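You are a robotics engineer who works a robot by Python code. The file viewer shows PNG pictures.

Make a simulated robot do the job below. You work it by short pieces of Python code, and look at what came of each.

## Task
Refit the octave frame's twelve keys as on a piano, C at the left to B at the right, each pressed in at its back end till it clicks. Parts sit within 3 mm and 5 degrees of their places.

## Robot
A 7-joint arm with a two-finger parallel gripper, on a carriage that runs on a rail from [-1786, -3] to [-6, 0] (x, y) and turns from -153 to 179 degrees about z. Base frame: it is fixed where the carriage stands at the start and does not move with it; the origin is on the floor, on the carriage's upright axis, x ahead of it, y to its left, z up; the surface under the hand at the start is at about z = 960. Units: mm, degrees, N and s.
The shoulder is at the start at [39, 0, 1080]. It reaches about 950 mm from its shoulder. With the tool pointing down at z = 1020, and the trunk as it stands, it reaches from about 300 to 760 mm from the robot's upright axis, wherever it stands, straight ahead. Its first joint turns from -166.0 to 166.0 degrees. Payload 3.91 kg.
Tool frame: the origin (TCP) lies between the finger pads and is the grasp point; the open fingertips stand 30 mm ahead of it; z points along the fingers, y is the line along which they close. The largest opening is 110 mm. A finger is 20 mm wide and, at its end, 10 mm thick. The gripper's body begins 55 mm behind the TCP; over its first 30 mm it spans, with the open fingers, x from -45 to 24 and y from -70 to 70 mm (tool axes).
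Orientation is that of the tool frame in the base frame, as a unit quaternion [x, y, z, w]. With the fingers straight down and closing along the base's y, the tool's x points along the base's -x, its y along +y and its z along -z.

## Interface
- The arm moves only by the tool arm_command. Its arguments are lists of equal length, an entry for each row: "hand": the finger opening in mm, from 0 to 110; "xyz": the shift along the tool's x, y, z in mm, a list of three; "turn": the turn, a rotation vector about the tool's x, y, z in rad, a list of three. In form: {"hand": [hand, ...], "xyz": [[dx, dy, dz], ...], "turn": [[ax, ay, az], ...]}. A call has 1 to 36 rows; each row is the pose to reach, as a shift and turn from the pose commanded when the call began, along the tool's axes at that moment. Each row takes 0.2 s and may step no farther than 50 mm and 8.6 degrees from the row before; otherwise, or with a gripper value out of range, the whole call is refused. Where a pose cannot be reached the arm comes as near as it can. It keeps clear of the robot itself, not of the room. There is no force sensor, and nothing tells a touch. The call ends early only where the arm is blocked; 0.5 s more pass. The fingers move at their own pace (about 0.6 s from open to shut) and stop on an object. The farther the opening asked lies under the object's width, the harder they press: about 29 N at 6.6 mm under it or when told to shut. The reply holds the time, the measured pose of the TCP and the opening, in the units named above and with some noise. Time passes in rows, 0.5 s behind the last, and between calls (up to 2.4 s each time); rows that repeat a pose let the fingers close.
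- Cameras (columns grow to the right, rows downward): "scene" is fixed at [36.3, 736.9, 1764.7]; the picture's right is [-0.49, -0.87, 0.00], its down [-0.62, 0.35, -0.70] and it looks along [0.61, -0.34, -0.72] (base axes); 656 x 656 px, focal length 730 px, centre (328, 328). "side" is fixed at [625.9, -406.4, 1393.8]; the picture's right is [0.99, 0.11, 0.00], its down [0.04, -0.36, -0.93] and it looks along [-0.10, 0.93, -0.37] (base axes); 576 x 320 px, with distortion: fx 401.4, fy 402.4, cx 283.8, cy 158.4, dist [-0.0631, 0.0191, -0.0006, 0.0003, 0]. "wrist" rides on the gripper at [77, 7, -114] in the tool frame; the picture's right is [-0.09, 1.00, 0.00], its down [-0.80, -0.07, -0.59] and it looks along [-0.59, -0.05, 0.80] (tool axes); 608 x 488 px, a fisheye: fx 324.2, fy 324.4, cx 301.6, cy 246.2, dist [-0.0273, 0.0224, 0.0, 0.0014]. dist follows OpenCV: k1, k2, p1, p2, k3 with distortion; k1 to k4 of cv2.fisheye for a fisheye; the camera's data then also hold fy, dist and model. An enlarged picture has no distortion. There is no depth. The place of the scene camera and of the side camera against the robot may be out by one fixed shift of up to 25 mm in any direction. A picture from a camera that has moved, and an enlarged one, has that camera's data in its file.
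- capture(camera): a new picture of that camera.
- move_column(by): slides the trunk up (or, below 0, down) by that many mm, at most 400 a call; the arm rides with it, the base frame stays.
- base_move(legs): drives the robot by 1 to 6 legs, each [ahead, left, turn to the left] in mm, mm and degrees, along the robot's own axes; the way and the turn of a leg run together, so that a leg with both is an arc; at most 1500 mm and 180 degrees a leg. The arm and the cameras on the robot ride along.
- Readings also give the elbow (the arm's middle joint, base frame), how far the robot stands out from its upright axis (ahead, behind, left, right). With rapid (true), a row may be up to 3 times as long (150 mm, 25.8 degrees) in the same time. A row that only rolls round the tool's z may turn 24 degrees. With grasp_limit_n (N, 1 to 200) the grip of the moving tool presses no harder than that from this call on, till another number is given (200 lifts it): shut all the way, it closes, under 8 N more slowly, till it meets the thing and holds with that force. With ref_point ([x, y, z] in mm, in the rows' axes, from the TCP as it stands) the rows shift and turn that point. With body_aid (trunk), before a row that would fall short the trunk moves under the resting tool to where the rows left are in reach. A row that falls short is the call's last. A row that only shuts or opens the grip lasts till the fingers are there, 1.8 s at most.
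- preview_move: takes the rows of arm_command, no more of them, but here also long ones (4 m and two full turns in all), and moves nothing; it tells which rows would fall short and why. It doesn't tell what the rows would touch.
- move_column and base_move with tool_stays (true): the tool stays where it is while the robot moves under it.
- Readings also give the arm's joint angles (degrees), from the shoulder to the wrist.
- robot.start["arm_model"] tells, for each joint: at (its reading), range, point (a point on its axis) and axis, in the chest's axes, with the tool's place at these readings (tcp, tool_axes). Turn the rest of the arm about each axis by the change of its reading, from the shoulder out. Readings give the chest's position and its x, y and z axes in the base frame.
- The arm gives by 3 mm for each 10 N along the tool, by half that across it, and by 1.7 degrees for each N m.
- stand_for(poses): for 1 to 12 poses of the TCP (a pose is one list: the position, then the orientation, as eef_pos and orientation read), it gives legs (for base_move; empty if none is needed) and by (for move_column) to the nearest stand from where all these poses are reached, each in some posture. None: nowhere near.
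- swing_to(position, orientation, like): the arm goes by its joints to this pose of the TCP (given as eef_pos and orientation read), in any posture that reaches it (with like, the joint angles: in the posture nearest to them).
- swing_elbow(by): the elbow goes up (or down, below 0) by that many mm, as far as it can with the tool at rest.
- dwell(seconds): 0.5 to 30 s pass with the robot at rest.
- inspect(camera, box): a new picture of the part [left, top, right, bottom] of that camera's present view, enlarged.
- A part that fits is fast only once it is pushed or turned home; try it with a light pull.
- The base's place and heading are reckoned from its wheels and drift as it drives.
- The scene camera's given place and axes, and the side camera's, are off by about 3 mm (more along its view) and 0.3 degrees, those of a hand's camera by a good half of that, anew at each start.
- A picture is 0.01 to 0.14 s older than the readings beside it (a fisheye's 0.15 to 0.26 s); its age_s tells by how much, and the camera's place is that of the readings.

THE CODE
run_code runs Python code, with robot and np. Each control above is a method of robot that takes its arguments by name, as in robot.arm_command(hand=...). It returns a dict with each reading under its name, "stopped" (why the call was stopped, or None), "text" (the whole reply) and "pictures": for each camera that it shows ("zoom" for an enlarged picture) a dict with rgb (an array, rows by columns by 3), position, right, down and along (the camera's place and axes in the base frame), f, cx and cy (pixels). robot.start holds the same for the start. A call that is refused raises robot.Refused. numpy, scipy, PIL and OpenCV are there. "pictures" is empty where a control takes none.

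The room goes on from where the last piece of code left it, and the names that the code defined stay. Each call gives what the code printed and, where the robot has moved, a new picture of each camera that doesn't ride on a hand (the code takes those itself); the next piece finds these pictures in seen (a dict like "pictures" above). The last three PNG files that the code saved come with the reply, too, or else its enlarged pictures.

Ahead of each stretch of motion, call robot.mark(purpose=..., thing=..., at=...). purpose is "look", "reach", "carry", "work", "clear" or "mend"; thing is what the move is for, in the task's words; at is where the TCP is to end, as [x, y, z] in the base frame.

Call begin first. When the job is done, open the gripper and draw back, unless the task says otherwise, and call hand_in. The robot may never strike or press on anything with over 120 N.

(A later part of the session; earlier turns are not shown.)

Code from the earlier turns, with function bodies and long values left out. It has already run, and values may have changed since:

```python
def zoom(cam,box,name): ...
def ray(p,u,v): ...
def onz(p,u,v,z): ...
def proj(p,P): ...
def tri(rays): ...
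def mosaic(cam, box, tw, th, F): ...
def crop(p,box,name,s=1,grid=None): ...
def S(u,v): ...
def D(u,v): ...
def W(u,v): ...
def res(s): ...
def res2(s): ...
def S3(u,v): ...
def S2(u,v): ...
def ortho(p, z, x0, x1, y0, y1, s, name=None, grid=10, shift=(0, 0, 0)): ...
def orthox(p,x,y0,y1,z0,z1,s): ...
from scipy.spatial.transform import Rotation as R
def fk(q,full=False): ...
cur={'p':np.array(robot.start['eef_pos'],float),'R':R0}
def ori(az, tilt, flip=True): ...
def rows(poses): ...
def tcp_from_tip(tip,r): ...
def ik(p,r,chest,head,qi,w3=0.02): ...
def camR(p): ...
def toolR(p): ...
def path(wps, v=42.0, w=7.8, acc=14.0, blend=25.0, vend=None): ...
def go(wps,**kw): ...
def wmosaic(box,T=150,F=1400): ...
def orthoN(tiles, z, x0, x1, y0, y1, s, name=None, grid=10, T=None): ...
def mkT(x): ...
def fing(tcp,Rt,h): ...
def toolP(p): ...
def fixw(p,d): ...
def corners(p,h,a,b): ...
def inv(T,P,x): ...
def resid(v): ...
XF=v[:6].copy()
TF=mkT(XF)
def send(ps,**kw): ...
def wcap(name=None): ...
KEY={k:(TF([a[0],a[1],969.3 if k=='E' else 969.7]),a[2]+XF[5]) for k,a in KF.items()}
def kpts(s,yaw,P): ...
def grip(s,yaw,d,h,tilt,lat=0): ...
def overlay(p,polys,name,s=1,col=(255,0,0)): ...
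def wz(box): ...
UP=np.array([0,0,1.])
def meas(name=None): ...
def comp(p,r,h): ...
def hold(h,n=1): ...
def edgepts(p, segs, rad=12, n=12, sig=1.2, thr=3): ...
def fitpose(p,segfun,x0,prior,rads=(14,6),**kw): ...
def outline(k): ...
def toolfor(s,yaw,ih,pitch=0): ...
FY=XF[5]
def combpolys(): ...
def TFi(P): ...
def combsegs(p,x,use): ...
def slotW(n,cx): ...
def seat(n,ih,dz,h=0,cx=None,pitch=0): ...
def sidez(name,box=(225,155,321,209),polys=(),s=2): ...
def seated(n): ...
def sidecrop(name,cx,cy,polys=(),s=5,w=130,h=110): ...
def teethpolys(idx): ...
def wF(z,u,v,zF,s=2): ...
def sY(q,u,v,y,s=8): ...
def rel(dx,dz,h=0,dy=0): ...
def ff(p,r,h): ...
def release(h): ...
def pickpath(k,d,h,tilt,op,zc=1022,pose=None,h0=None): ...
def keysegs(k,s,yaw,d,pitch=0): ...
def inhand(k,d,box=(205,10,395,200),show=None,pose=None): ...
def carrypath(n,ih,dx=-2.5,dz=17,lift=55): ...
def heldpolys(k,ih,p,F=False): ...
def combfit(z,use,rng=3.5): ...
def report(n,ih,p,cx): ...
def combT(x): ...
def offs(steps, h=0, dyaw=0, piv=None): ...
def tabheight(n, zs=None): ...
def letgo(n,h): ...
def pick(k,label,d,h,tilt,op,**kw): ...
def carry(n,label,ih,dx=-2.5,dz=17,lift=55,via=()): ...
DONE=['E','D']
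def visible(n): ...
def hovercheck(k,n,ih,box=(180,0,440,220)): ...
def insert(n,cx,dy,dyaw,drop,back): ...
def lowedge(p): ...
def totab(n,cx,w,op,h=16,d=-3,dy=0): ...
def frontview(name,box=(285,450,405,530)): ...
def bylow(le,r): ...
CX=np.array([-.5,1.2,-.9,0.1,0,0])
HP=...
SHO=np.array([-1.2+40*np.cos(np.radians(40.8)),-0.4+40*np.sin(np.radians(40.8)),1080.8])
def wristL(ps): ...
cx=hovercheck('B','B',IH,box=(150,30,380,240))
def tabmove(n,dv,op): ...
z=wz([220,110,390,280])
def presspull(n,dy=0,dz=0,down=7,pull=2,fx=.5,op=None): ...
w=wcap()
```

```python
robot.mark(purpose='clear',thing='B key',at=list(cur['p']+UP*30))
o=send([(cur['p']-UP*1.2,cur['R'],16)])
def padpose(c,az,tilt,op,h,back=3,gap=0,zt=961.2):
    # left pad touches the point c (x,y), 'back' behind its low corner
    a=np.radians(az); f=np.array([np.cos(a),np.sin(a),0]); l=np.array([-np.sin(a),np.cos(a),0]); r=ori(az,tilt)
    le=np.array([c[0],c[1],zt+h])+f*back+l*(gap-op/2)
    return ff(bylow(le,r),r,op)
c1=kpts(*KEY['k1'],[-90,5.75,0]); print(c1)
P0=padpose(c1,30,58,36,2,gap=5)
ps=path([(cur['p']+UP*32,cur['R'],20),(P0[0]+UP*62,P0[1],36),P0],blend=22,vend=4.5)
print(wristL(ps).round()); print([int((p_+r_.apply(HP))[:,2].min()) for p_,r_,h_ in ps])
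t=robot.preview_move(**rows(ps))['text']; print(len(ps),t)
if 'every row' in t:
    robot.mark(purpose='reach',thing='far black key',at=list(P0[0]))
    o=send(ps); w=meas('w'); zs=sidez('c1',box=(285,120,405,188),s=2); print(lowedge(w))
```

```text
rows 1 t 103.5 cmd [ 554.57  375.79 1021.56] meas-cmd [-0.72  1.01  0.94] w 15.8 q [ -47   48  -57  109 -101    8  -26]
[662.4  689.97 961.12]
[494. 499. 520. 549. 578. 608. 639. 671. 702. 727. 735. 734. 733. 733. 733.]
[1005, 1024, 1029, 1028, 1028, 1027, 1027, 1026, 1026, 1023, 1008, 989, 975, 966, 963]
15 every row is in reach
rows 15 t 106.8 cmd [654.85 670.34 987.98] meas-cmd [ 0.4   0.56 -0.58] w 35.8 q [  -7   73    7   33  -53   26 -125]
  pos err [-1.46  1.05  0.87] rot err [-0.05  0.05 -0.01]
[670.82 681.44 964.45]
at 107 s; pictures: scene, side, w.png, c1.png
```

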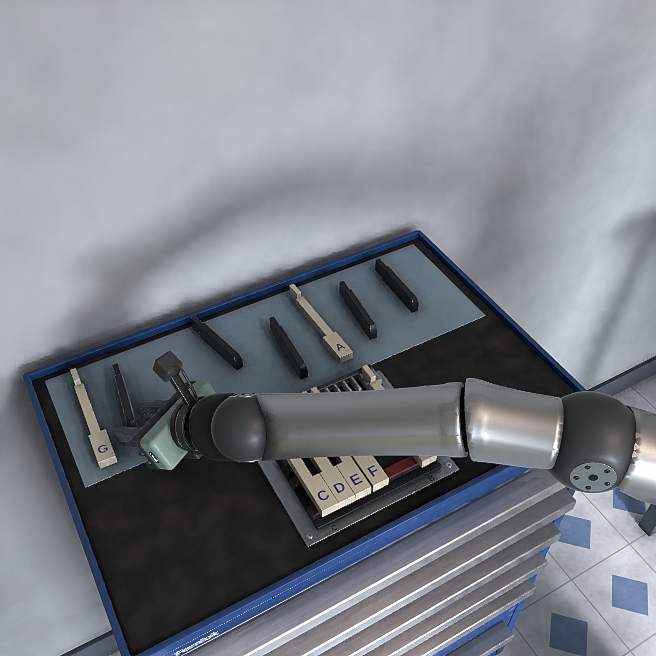

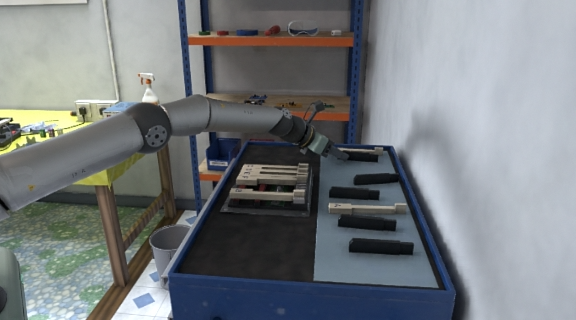

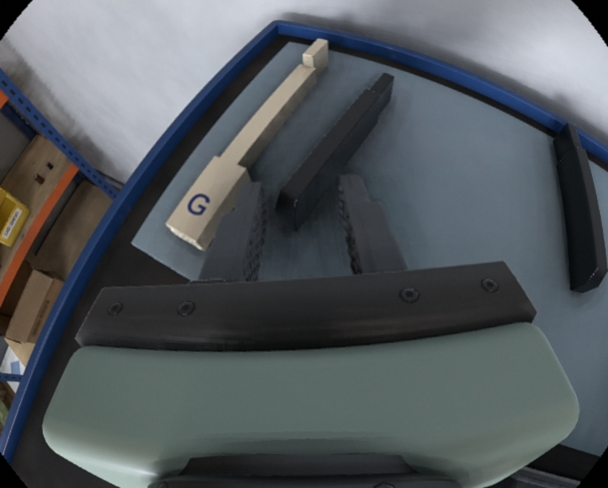

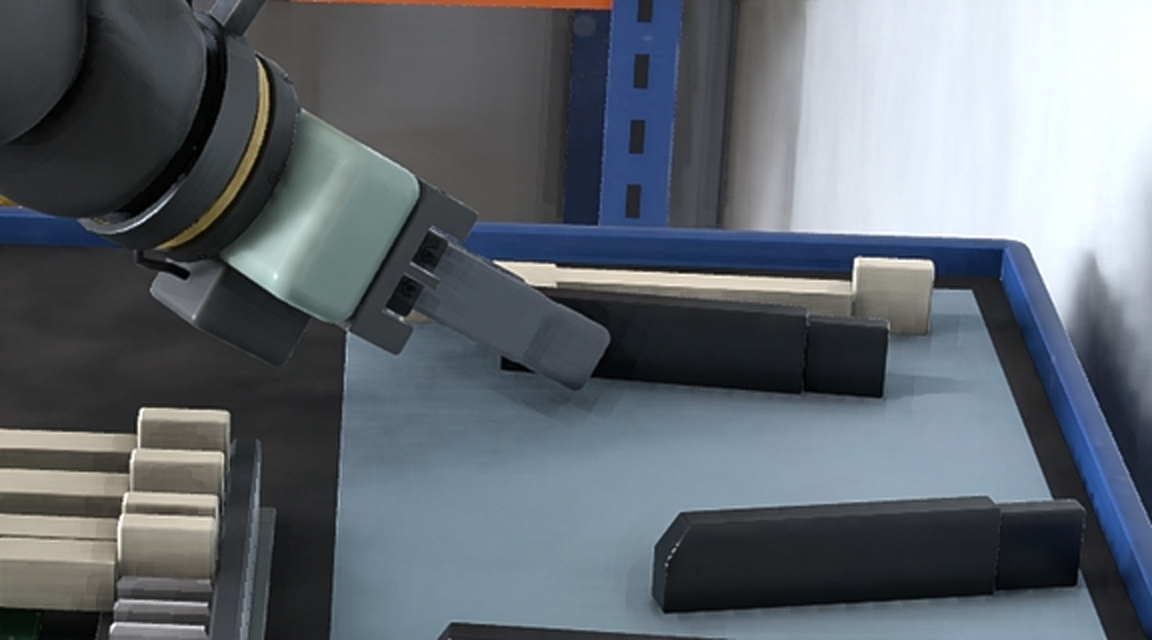

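```python
piv=np.array([761,672,0.]); 
def arcpt(c,piv,a): return piv+R.from_euler('z',a,degrees=True).apply(np.array([c[0],c[1],0])-piv)
angs=[0,2.5,6,10,14.5,19,23.5,28,32,35,36]
ps=[padpose(arcpt(c1,piv,a),30,58,36,1.5,back=4.5,gap=1 if a==0 else 0) for a in angs]
print(wristL(ps).round(),robot.preview_move(**rows(ps))['text'])
robot.mark(purpose='work',thing='far black key',at=list(ps[-1][0]))
o=send(ps); w=meas('w'); print(lowedge(w))
zc=robot.inspect(camera='scene',box=[70,340,210,480])['pictures']['zoom']; overlay(zc,[],'c1',1)
zs=sidez('c2',box=(285,120,405,188),s=2)
```

```text
[733. 729. 724. 718. 713. 708. 703. 699. 696. 694. 693.] every row is in reach
rows 11 t 109.3 cmd [666.92 605.37 987.48] meas-cmd [ 0.23 -0.97 -1.08] w 35.8 q [  -7   62   -5   55  -58   12 -111]
  pos err [-0.76 -1.05 -2.37] rot err [-0.02  0.13 -0.07]
[683.57 614.36 960.69]
at 109 s; pictures: scene, side, w.png, c1.png, c2.png
```

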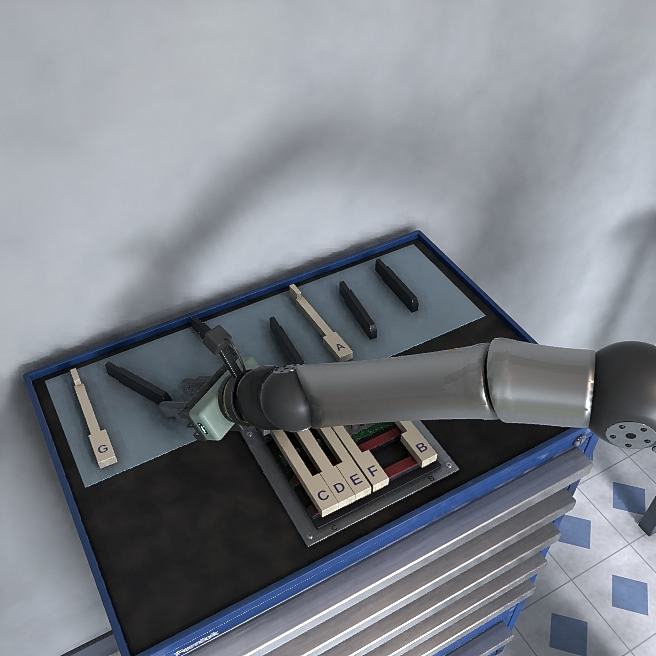

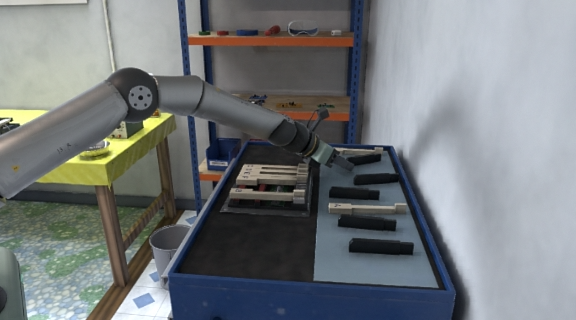

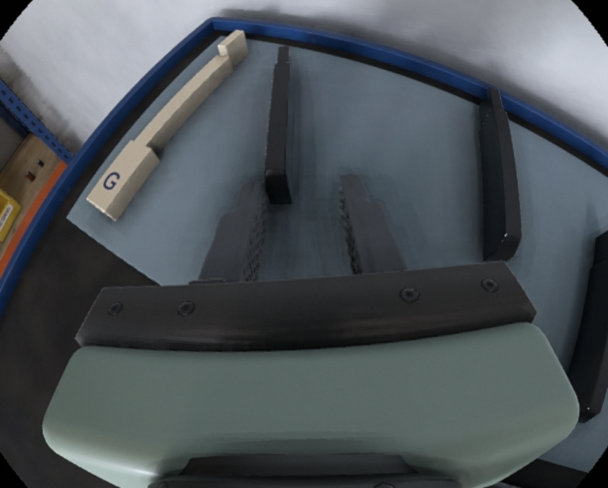

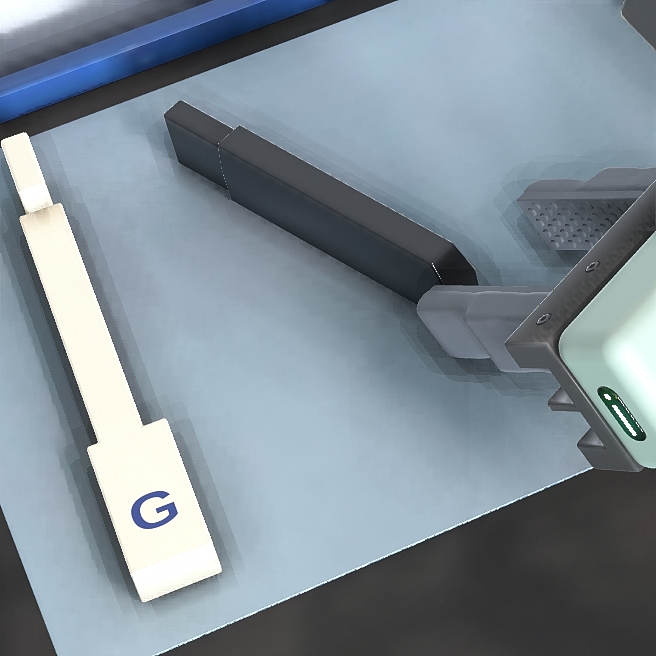

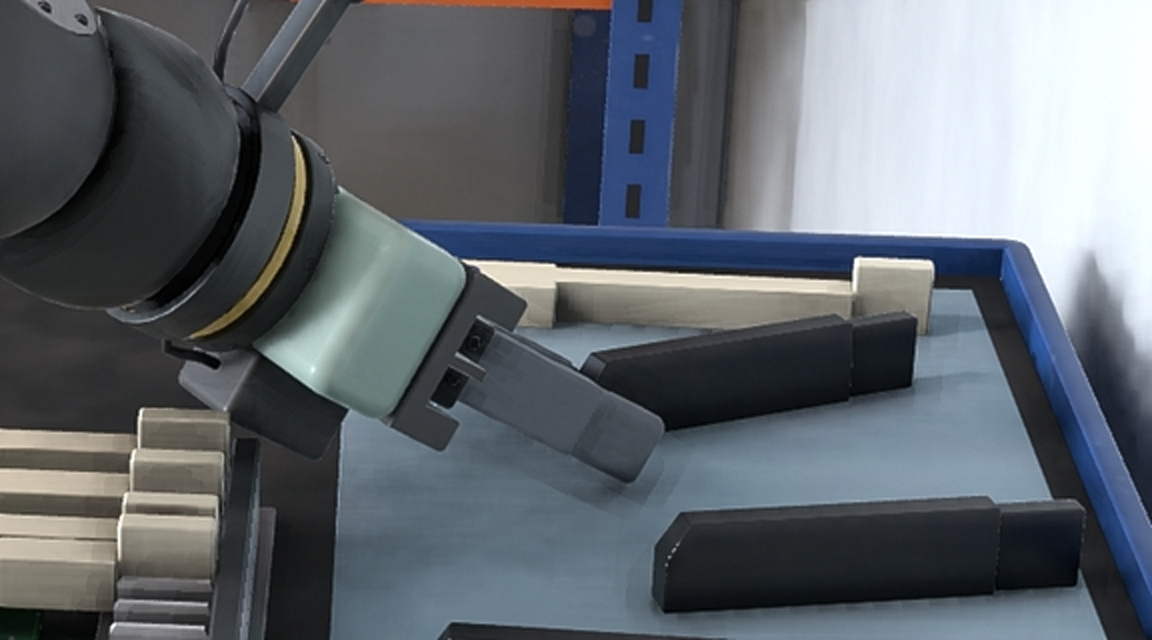

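```python
def blackfit(zc,s0,y0,z=969.7,rads=(14,6,3)):
    L=[([-75,5.75,0.3],[-3,5.75,0.3],-1),([-3,-4.4,25.8],[-80,-4.4,25.8],-1),([22,-3.8,22.9],[6,-3.8,22.9],-1),([23.8,3,22.9],[23.8,-3,22.9],-1),([3,4,.3],[22,4,.3],-1)]
    f=lambda x:[(kpts([x[0],x[1],z],x[2],a),kpts([x[0],x[1],z],x[2],b),c) for a,b,c in L]
    x,n,e=fitpose(zc,f,[s0[0],s0[1],y0],[5,5,5],rads=rads); print('  black key F',x,n,'res %.2f'%e); return x
a=onz(zc,230,131,995.7); b=onz(zc,444,251,995.7); print(a,b,np.degrees(np.arctan2(*(a-b)[[1,0]])))
x=blackfit(zc,a,np.degrees(np.arctan2(*(a-b)[[1,0]])))
overlay(zc,[kpts([x[0],x[1],969.7],x[2],l) for l in outline('k')],'c1',1)
KEY['k1']=(TF([x[0],x[1],969.7]),x[2]+XF[5]); print(KEY['k1'],kpts(*KEY['k1'],[-90,0,0]))
for tl in (55,60,65,68):
    d=35.3-( (10*np.tan(np.radians(tl))-10/np.tan(np.radians(tl)))/3 )
    g=grip(*KEY['k1'],d,16,tl); print(tl,d,wristL([(g[0],g[1],0)]))
```

```text
[766.22 661.77 995.7 ] [691.31 622.38 995.7 ] 27.737934193669542
  black key F [766.25 662.66  27.82] 59 res 0.93
(array([762.5 , 668.81, 961.12]), np.float64(27.936371635529888)) [682.98 626.64 961.12]
55 32.873531771558646 [764.36]
60 31.450998205402495 [753.82]
65 29.70600245881813 [745.4]
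68 28.39646457472953 [741.52]
at 109 s; pictures: c1.png
```

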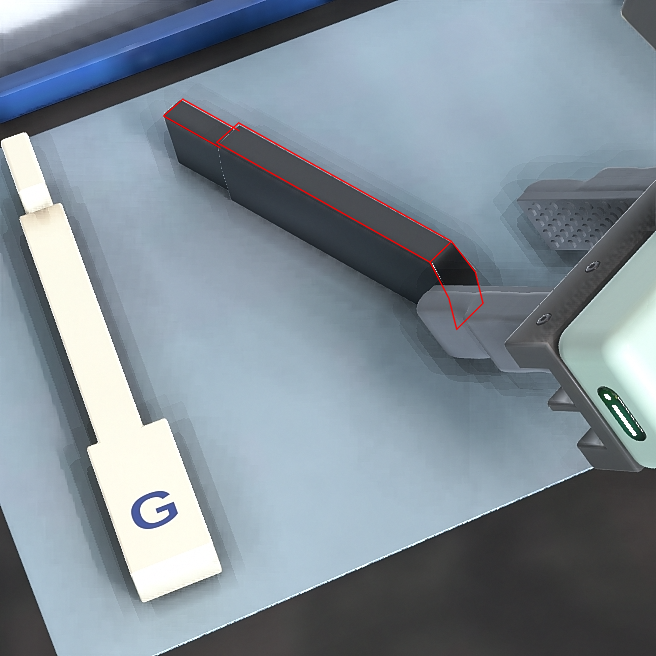

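```python
s1,y1=KEY['k1']
g0=grip(s1,y1,86,4,58); g1=grip(s1,y1,62,6,58)
ps=path([ff(g0[0],g0[1],28),ff(g1[0],g1[1],22)],blend=8,acc=10,vend=5)
ps+=[(ps[-1][0],ps[-1][1],0.)]
print(wristL(ps).round(),robot.preview_move(**rows(ps))['text'])
robot.mark(purpose='reach',thing='far black key',at=list(g1[0]))
o=send(ps); assert 8<o['width']<13
s2=s1+[-110,0,0]; g2=grip(s2,y1,62,7,41)
ps=path([ff(g2[0],g2[1],0)],v=22,acc=8,w=4.5,vend=4)
print(wristL(ps).round(),robot.preview_move(**rows(ps))['text'])
robot.mark(purpose='carry',thing='far black key',at=list(g2[0]))
o=send(ps); w=meas('w')
zs=sidez('c2',box=(255,115,375,183),s=2)
```

```text
[697. 709. 720. 727. 730. 730.] every row is in reach
rows 6 t 111.1 cmd [690.73 630.52 991.89] meas-cmd [-0.88 -0.92  1.61] w 11.0 q [  -3   71    7   36  -53   24 -126]
[728. 725. 720. 715. 711. 708. 706. 705. 704.] every row is in reach
rows 9 t 113.4 cmd [587.8  634.28 997.72] meas-cmd [-0.75 -1.48  1.38] w 11.0 q [  -4   60   14   51  -46   37 -130]
  pos err [-1.81 -1.64  1.55] rot err [ 0.25 -0.46 -0.28]
at 113 s; pictures: scene, side, w.png, c2.png
```

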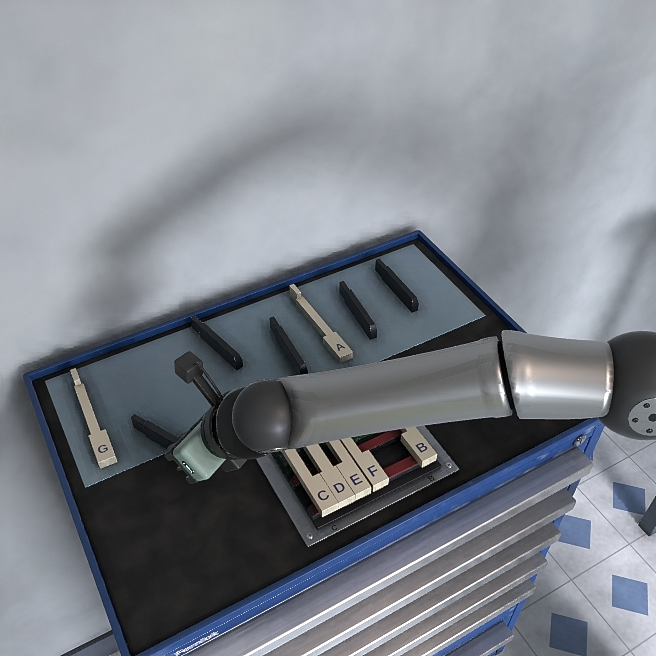

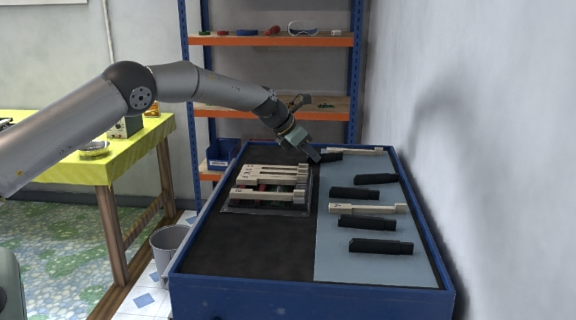

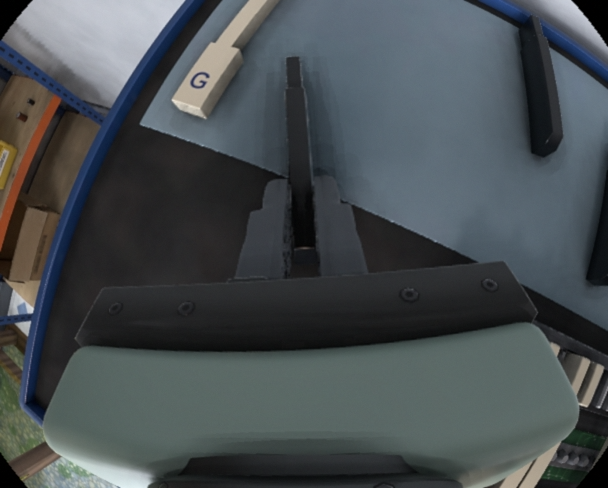

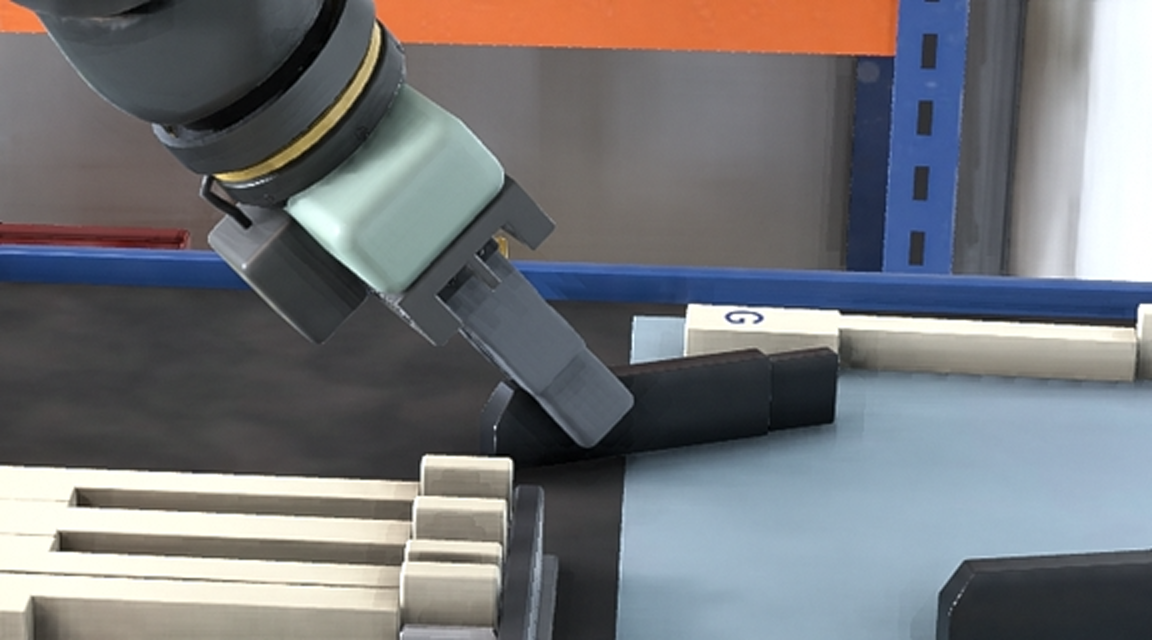

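```python
tl=lowedge(w); 
_=inhand('k1',62,box=(215,20,385,190),pose=(s2,y1))
tp,tr=toolP(w),toolR(w); s2m=tp+tr.apply(_[0]); s2m[2]=961.1; print(s2m-s2)
KEY['k1']=(s2m,y1)
g3=grip(s2m,y1,35.5,15.5,39); tgt=comp(g3[0],g3[1],20); tgt=(tgt[0]+[0,0,.8],tgt[1],20)
robot.mark(purpose='reach',thing='far black key',at=list(g3[0]))
cur['h']=20
ps=[(cur['p']-UP*1.5,cur['R'],20)]+path([tgt],acc=10,vend=5); ps+=[(ps[-1][0],ps[-1][1],0.)]
print(wristL(ps).round())
o=send(ps); IH=inhand('k1',35.5,box=(215,50,385,220),show='c1')
zs=sidez('c2',box=(275,125,371,179),s=2)
```

```text
key shift, yaw vs tool [ 1.71 -0.82  0.  ] 36 res 1.00 low edge in key frame [-64.44   0.36   9.06]
[ 1.71 -0.82 -0.02]
[704. 710. 726. 736. 740. 740.]
rows 6 t 115.2 cmd [ 614.85  647.79 1005.45] meas-cmd [-1.   -0.89 -1.05] w 11.0 q [  -4   71   21   28  -41   50 -144]
  key shift, yaw vs tool [ 0.41  0.31 -0.01] 36 res 0.76 low edge in key frame [-35.53   0.67  14.65]
at 115 s; pictures: scene, side, c1.png, c2.png
```

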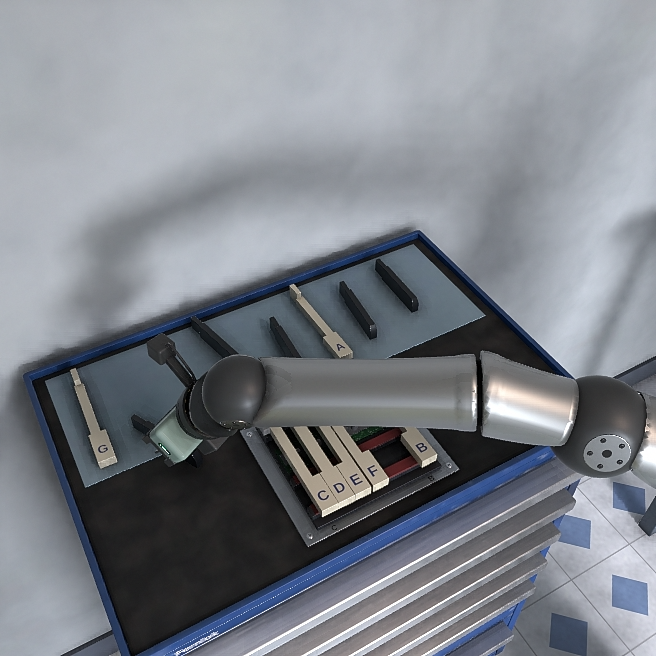

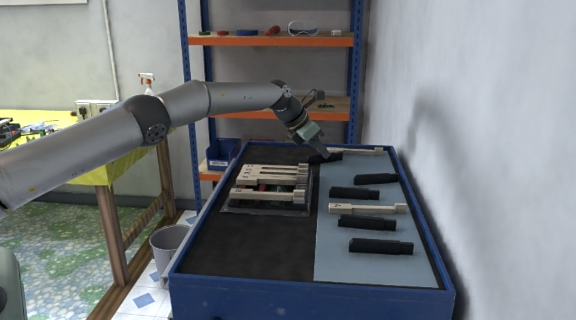

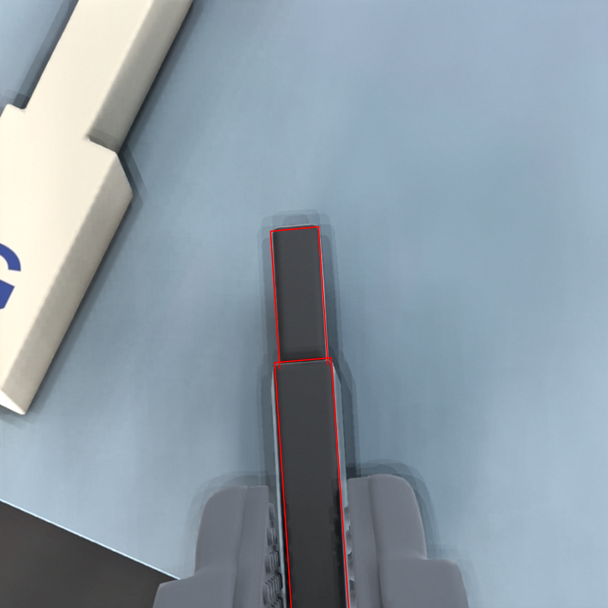

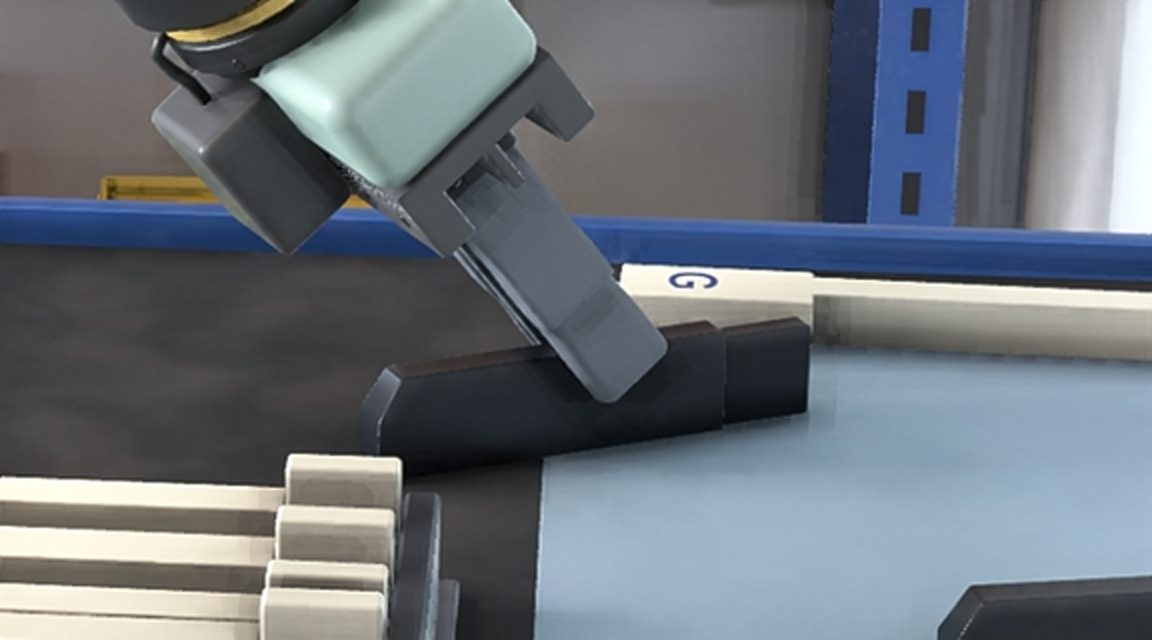

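```python
def carry(n,label,ih,dx=-2.5,dz=17,lift=55,via=(),back=0):
    hp,hr=toolfor(slotW(n,CX)+[dx,0,dz],FY+CX[3],ih)
    u=SHO-cur['p']; u[2]=0; u/=np.linalg.norm(u)
    ps=path([(cur['p']+UP*lift+u*back,cur['R'],0),*via,ff(hp+UP*20,hr,0),ff(hp,hr,0)],blend=25,vend=4)
    t=robot.preview_move(**rows(ps))['text']; assert 'every row' in t,t
    robot.mark(purpose='carry',thing=label,at=list(hp-UP*dz))
    o=send(ps); assert not o['stopped']; robot.dwell(seconds=.5)
carry('C#','black key C sharp',IH,dz=18,lift=60,back=20)
cx=hovercheck('k1','C#',IH,box=(230,30,470,250))
```

```text
rows 11 t 117.7 cmd [ 513.42  514.1  1044.37] meas-cmd [ 0.23  1.7  -0.07] w 11.0 q [-11  40   4  80 -48  47 -97]
  pos err [-0.02  1.08  0.27] rot err [-0.28  0.24 -0.02]
  comb [ 0.21  1.51 -1.03  0.23] grid [ 0.25  1.25 -1.5 ] score 0.66 120 res 0.61
  refined [ 0.35  1.49 -1.31  0.06 -0.36 -0.71] 143 res 0.49
  shoulder - slot [-2.88  0.78 19.42] key rot [-0.28  0.24  0.02]
at 118 s; pictures: scene, side, c3.png, c2.png
```

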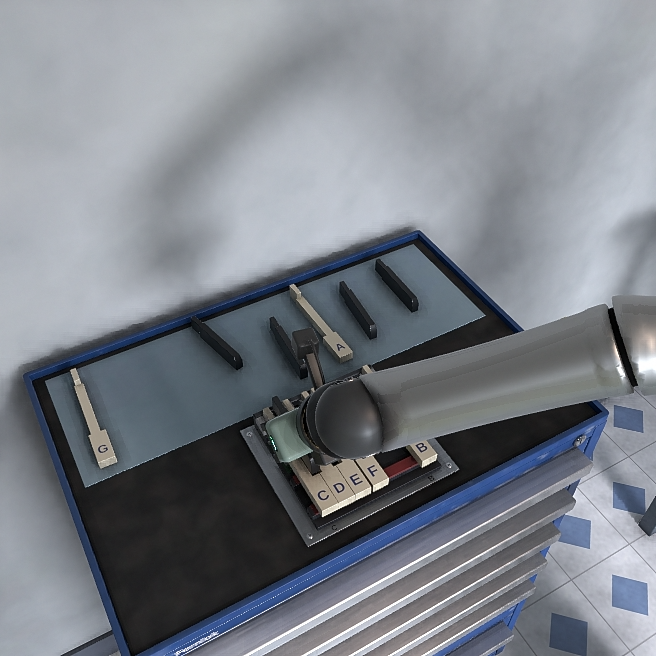

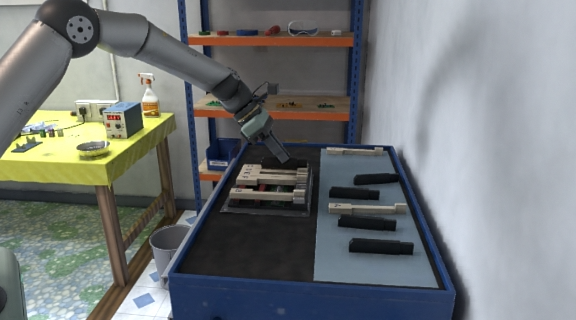

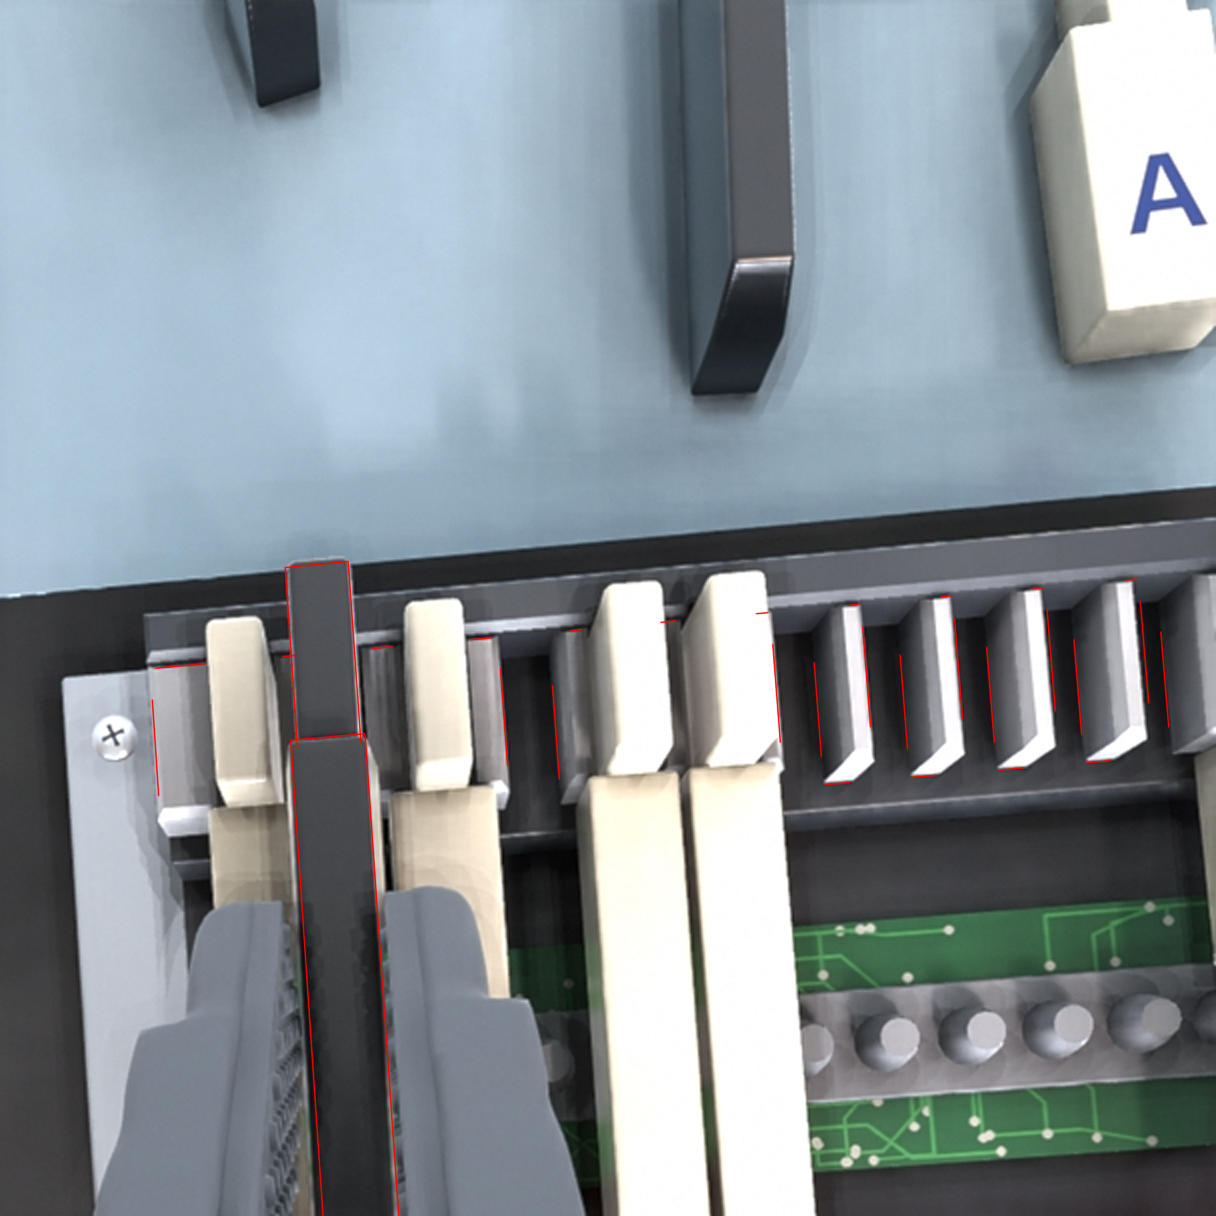

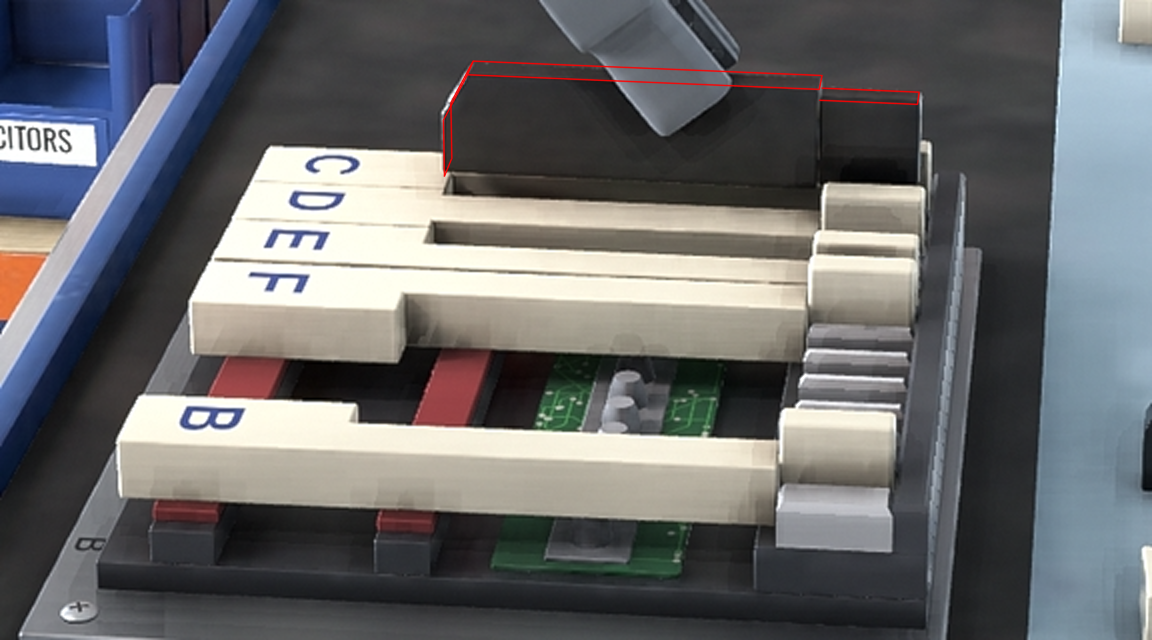

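```python
def insertb(n,cx,dx,dy,dyaw,drop,back):
    return send(offs([(dx,dy,-.5),(dx,dy,-.28*drop),(dx,dy,-.6*drop),(dx,dy,-drop+2.2),(dx+back,dy,-drop+.3),(dx+back,dy,-drop)],0,dyaw,slotW(n,cx)))
o=insertb('C#',cx,1.6,-.8,0,16.2,1.1)
w=wcap(); zs=sidez('c1',polys=seated('C#'),box=(245,150,325,195))
```

```text
rows 6 t 119.6 cmd [ 516.12  513.3  1028.17] meas-cmd [-2.67  0.3   0.43] w 11.0 q [-11  41   3  80 -49  45 -95]
  pos err [-2.11  0.87  0.79] rot err [-0.12  0.23  0.02]
at 120 s; pictures: scene, side, c1.png
```

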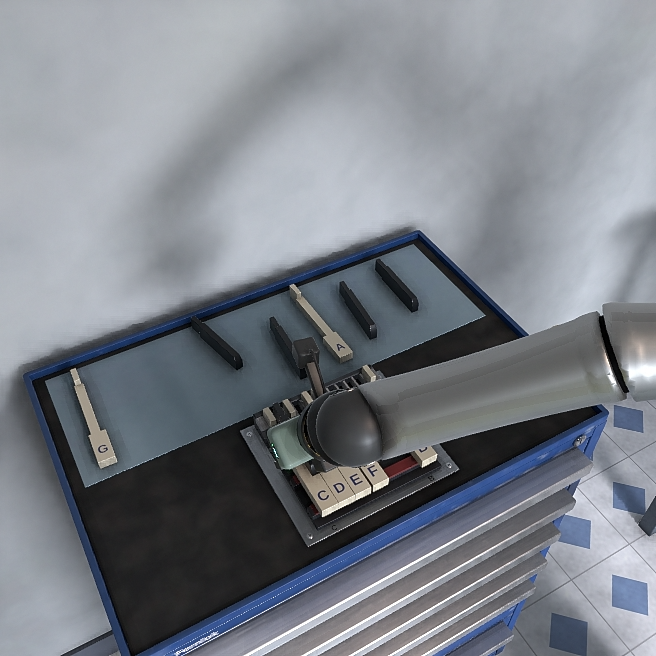

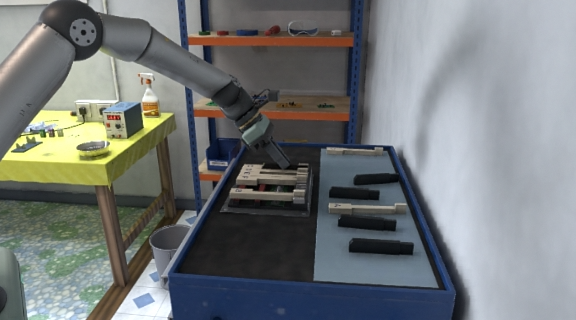

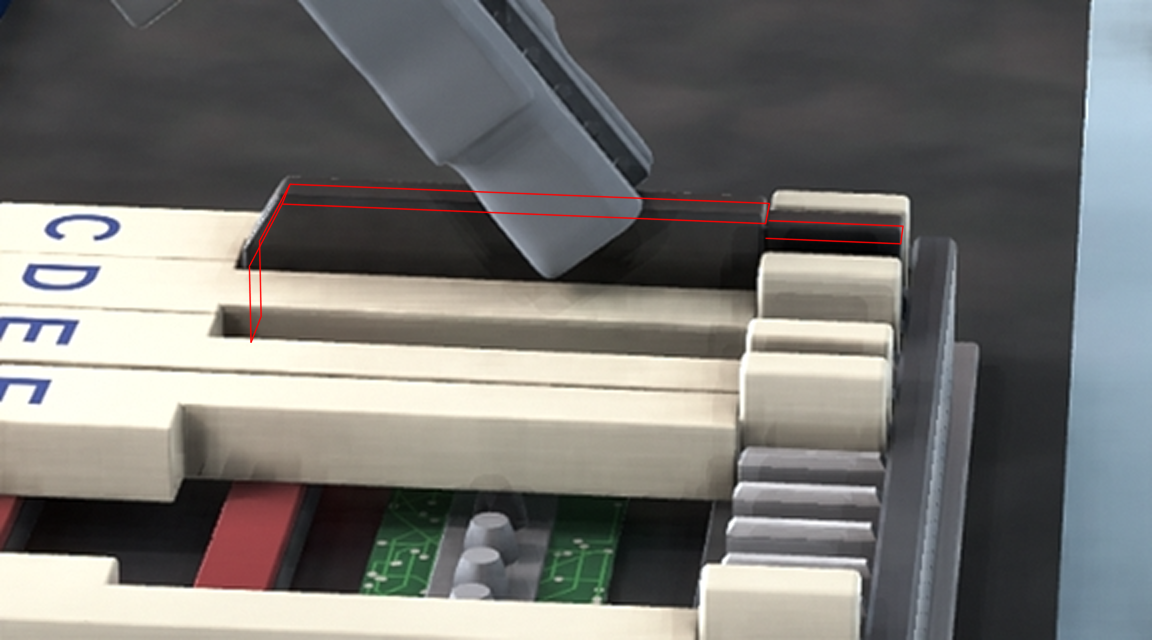

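```python
print(sY(zs,552,277,492,2)-[565.6,506.4,991],lowedge(w)-slotW('C#',cx))
def blackpress(n,dx=20,dz=0,down=8,pull=2,op=16):
    robot.mark(purpose='work',thing='black key '+n,at=list(cur['p']+[dx,0,dz-1.5]))
    st=[(0,0,0,op),(.3*dx,0,dz,op),(.8*dx,0,dz,op),(dx,0,dz,op),(dx,0,dz,0),(dx+.5,0,dz-down/2),(dx+.5,0,dz-down),(dx+.5,0,dz-down),(dx+.2,0,dz-3),(dx,0,dz-1.5+pull)]
    return send(offs(st))
o=blackpress('C#',dx=19.5,dz=.3); w=wcap()
zs=sidez('c1',polys=seated('C#'),box=(245,150,325,195))
```

```text
[-35.91 -14.4   18.35] [-37.74   0.48  18.53]
rows 10 t 122.6 cmd [ 535.62  513.3  1028.97] meas-cmd [-1.77  0.8  -0.87] w 10.1 q [-10  42   3  78 -48  45 -98]
  pos err [-2.18  1.02 -1.47] rot err [-0.15  0.01  0.11]
at 123 s; pictures: scene, side, c1.png
```

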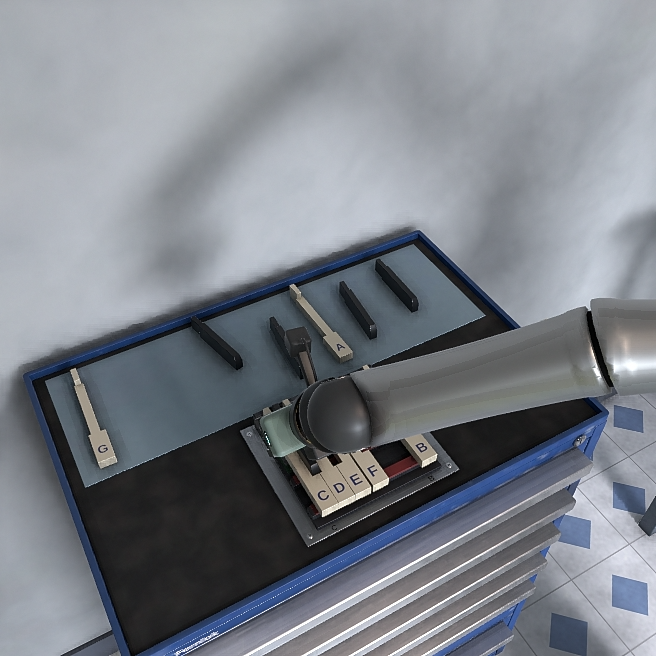

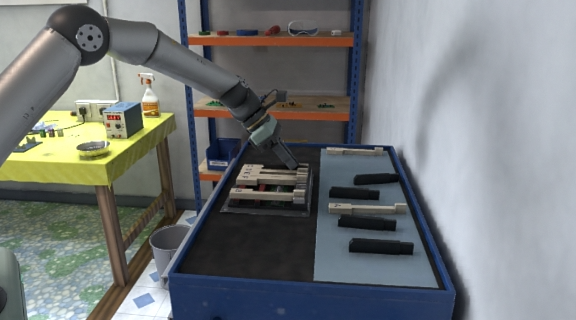

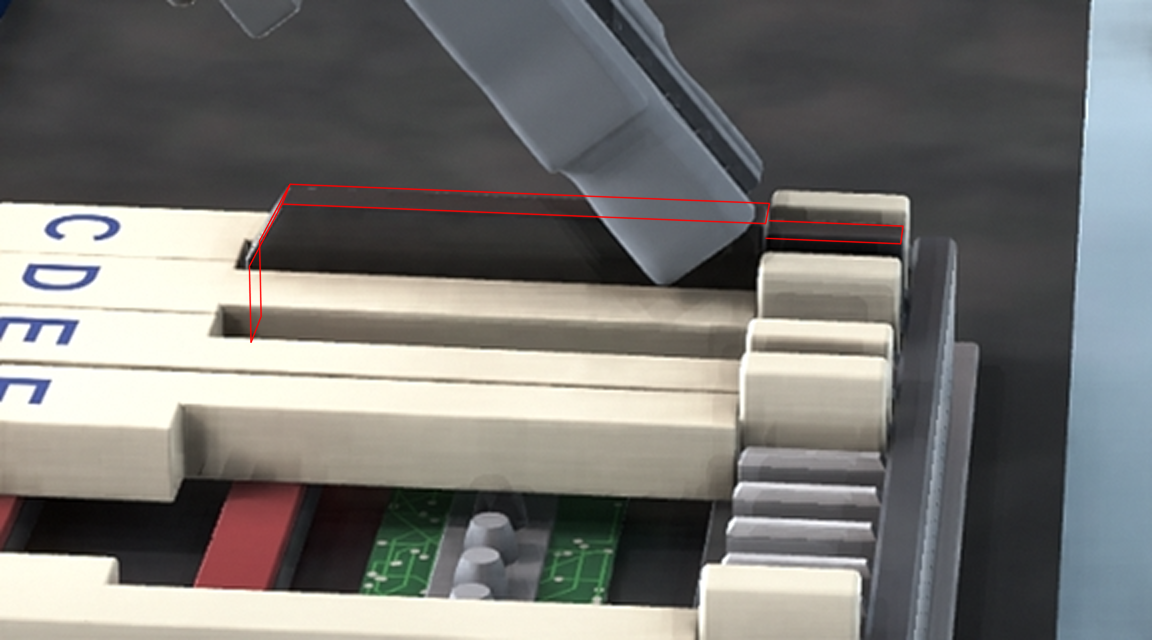

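```python
DONE.append('C#')
robot.mark(purpose='clear',thing='black key C sharp',at=list(cur['p']+UP*30))
o=send([(cur['p']-UP*1.5,cur['R'],17)])
cG=kpts(*KEY['G'],[-139.3,9.9,0]); print(cG)
P0=padpose(cG,33,61,110,2.2,back=5,gap=4)
ps=path([(cur['p']+UP*30,cur['R'],18),(P0[0]+UP*45,P0[1],110),P0],blend=20,vend=4.5,w=7)
print(wristL(ps).round()); print([int((p_+r_.apply(HP))[:,2].min()) for p_,r_,h_ in ps],[int(a[2]) for a in ps])
t=robot.preview_move(**rows(ps))['text']; print(len(ps),t)
if 'every row' in t:
    robot.mark(purpose='reach',thing='G key',at=list(P0[0]))
    o=send(ps); w=meas('w'); print(lowedge(w))
    zc=robot.inspect(camera='scene',box=[60,390,200,530])['pictures']['zoom']; overlay(zc,[],'c1',1)
```

```text
rows 1 t 123.4 cmd [ 535.62  513.3  1027.47] meas-cmd [1.03 0.6  0.23] w 16.8 q [ -9  43   3  78 -48  45 -98]
[632.62 740.13 961.1 ]
[628. 634. 643. 657. 672. 689. 706. 723. 731. 734. 734. 734. 734.]
[1005, 1022, 1024, 1021, 1017, 1014, 1012, 1010, 1003, 988, 975, 966, 963] [17, 17, 30, 44, 59, 74, 88, 100, 110, 110, 110, 110, 110]
13 every row is in reach
rows 13 t 126.5 cmd [647.45 688.63 987.09] meas-cmd [ 0.1  -0.83 -0.29] w 109.4 q [  -8   74    8   32  -58   23 -122]
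  pos err [-0.15 -1.11 -1.77] rot err [-0.19 -0.05 -0.27]
[665.31 699.01 962.01]
at 126 s; pictures: scene, side, w.png, c1.png
```

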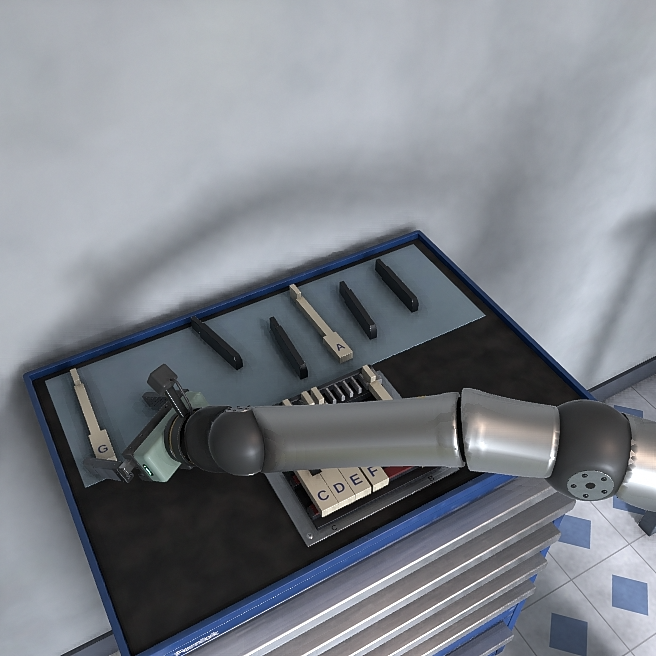

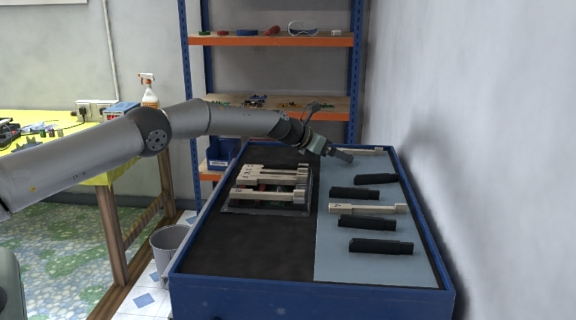

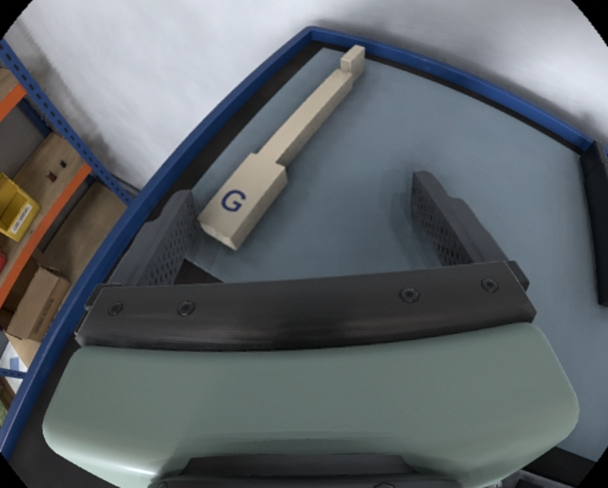

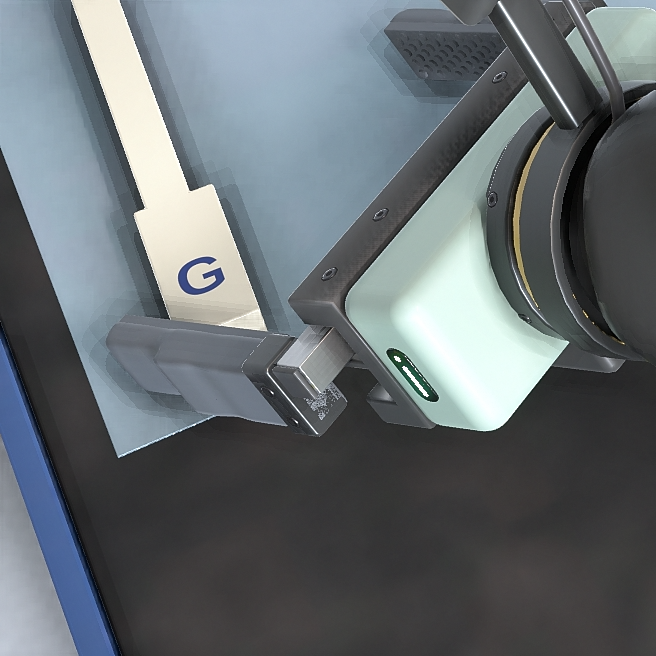

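```python
pivG=np.array([757,727,0.])
angs=[0,2,5,8.5,12.5,16.5,20.5,24.5,28.5,32,34,35]
ps=[padpose(arcpt(cG,pivG,a),33,61,110,2.6,back=6+8*a/35,gap=1 if a==0 else 0) for a in angs]
print(wristL(ps).round(),robot.preview_move(**rows(ps))['text'])
robot.mark(purpose='work',thing='G key',at=list(ps[-1][0]))
o=send(ps); w=meas('w'); print(lowedge(w))
zc=robot.inspect(camera='scene',box=[45,345,185,485])['pictures']['zoom']; overlay(zc,[],'c1',1)
```

```text
[734. 731. 726. 721. 716. 711. 707. 703. 700. 698. 697. 697.] every row is in reach
rows 12 t 129.2 cmd [672.14 616.47 987.49] meas-cmd [-1.29  0.03 -0.69] w 109.4 q [  -8   64   -7   54  -64    8 -104]
  pos err [-2.07 -1.13 -0.22] rot err [-0.12  0.07 -0.3 ]
[688.04 626.84 963.93]
at 129 s; pictures: scene, side, w.png, c1.png
```

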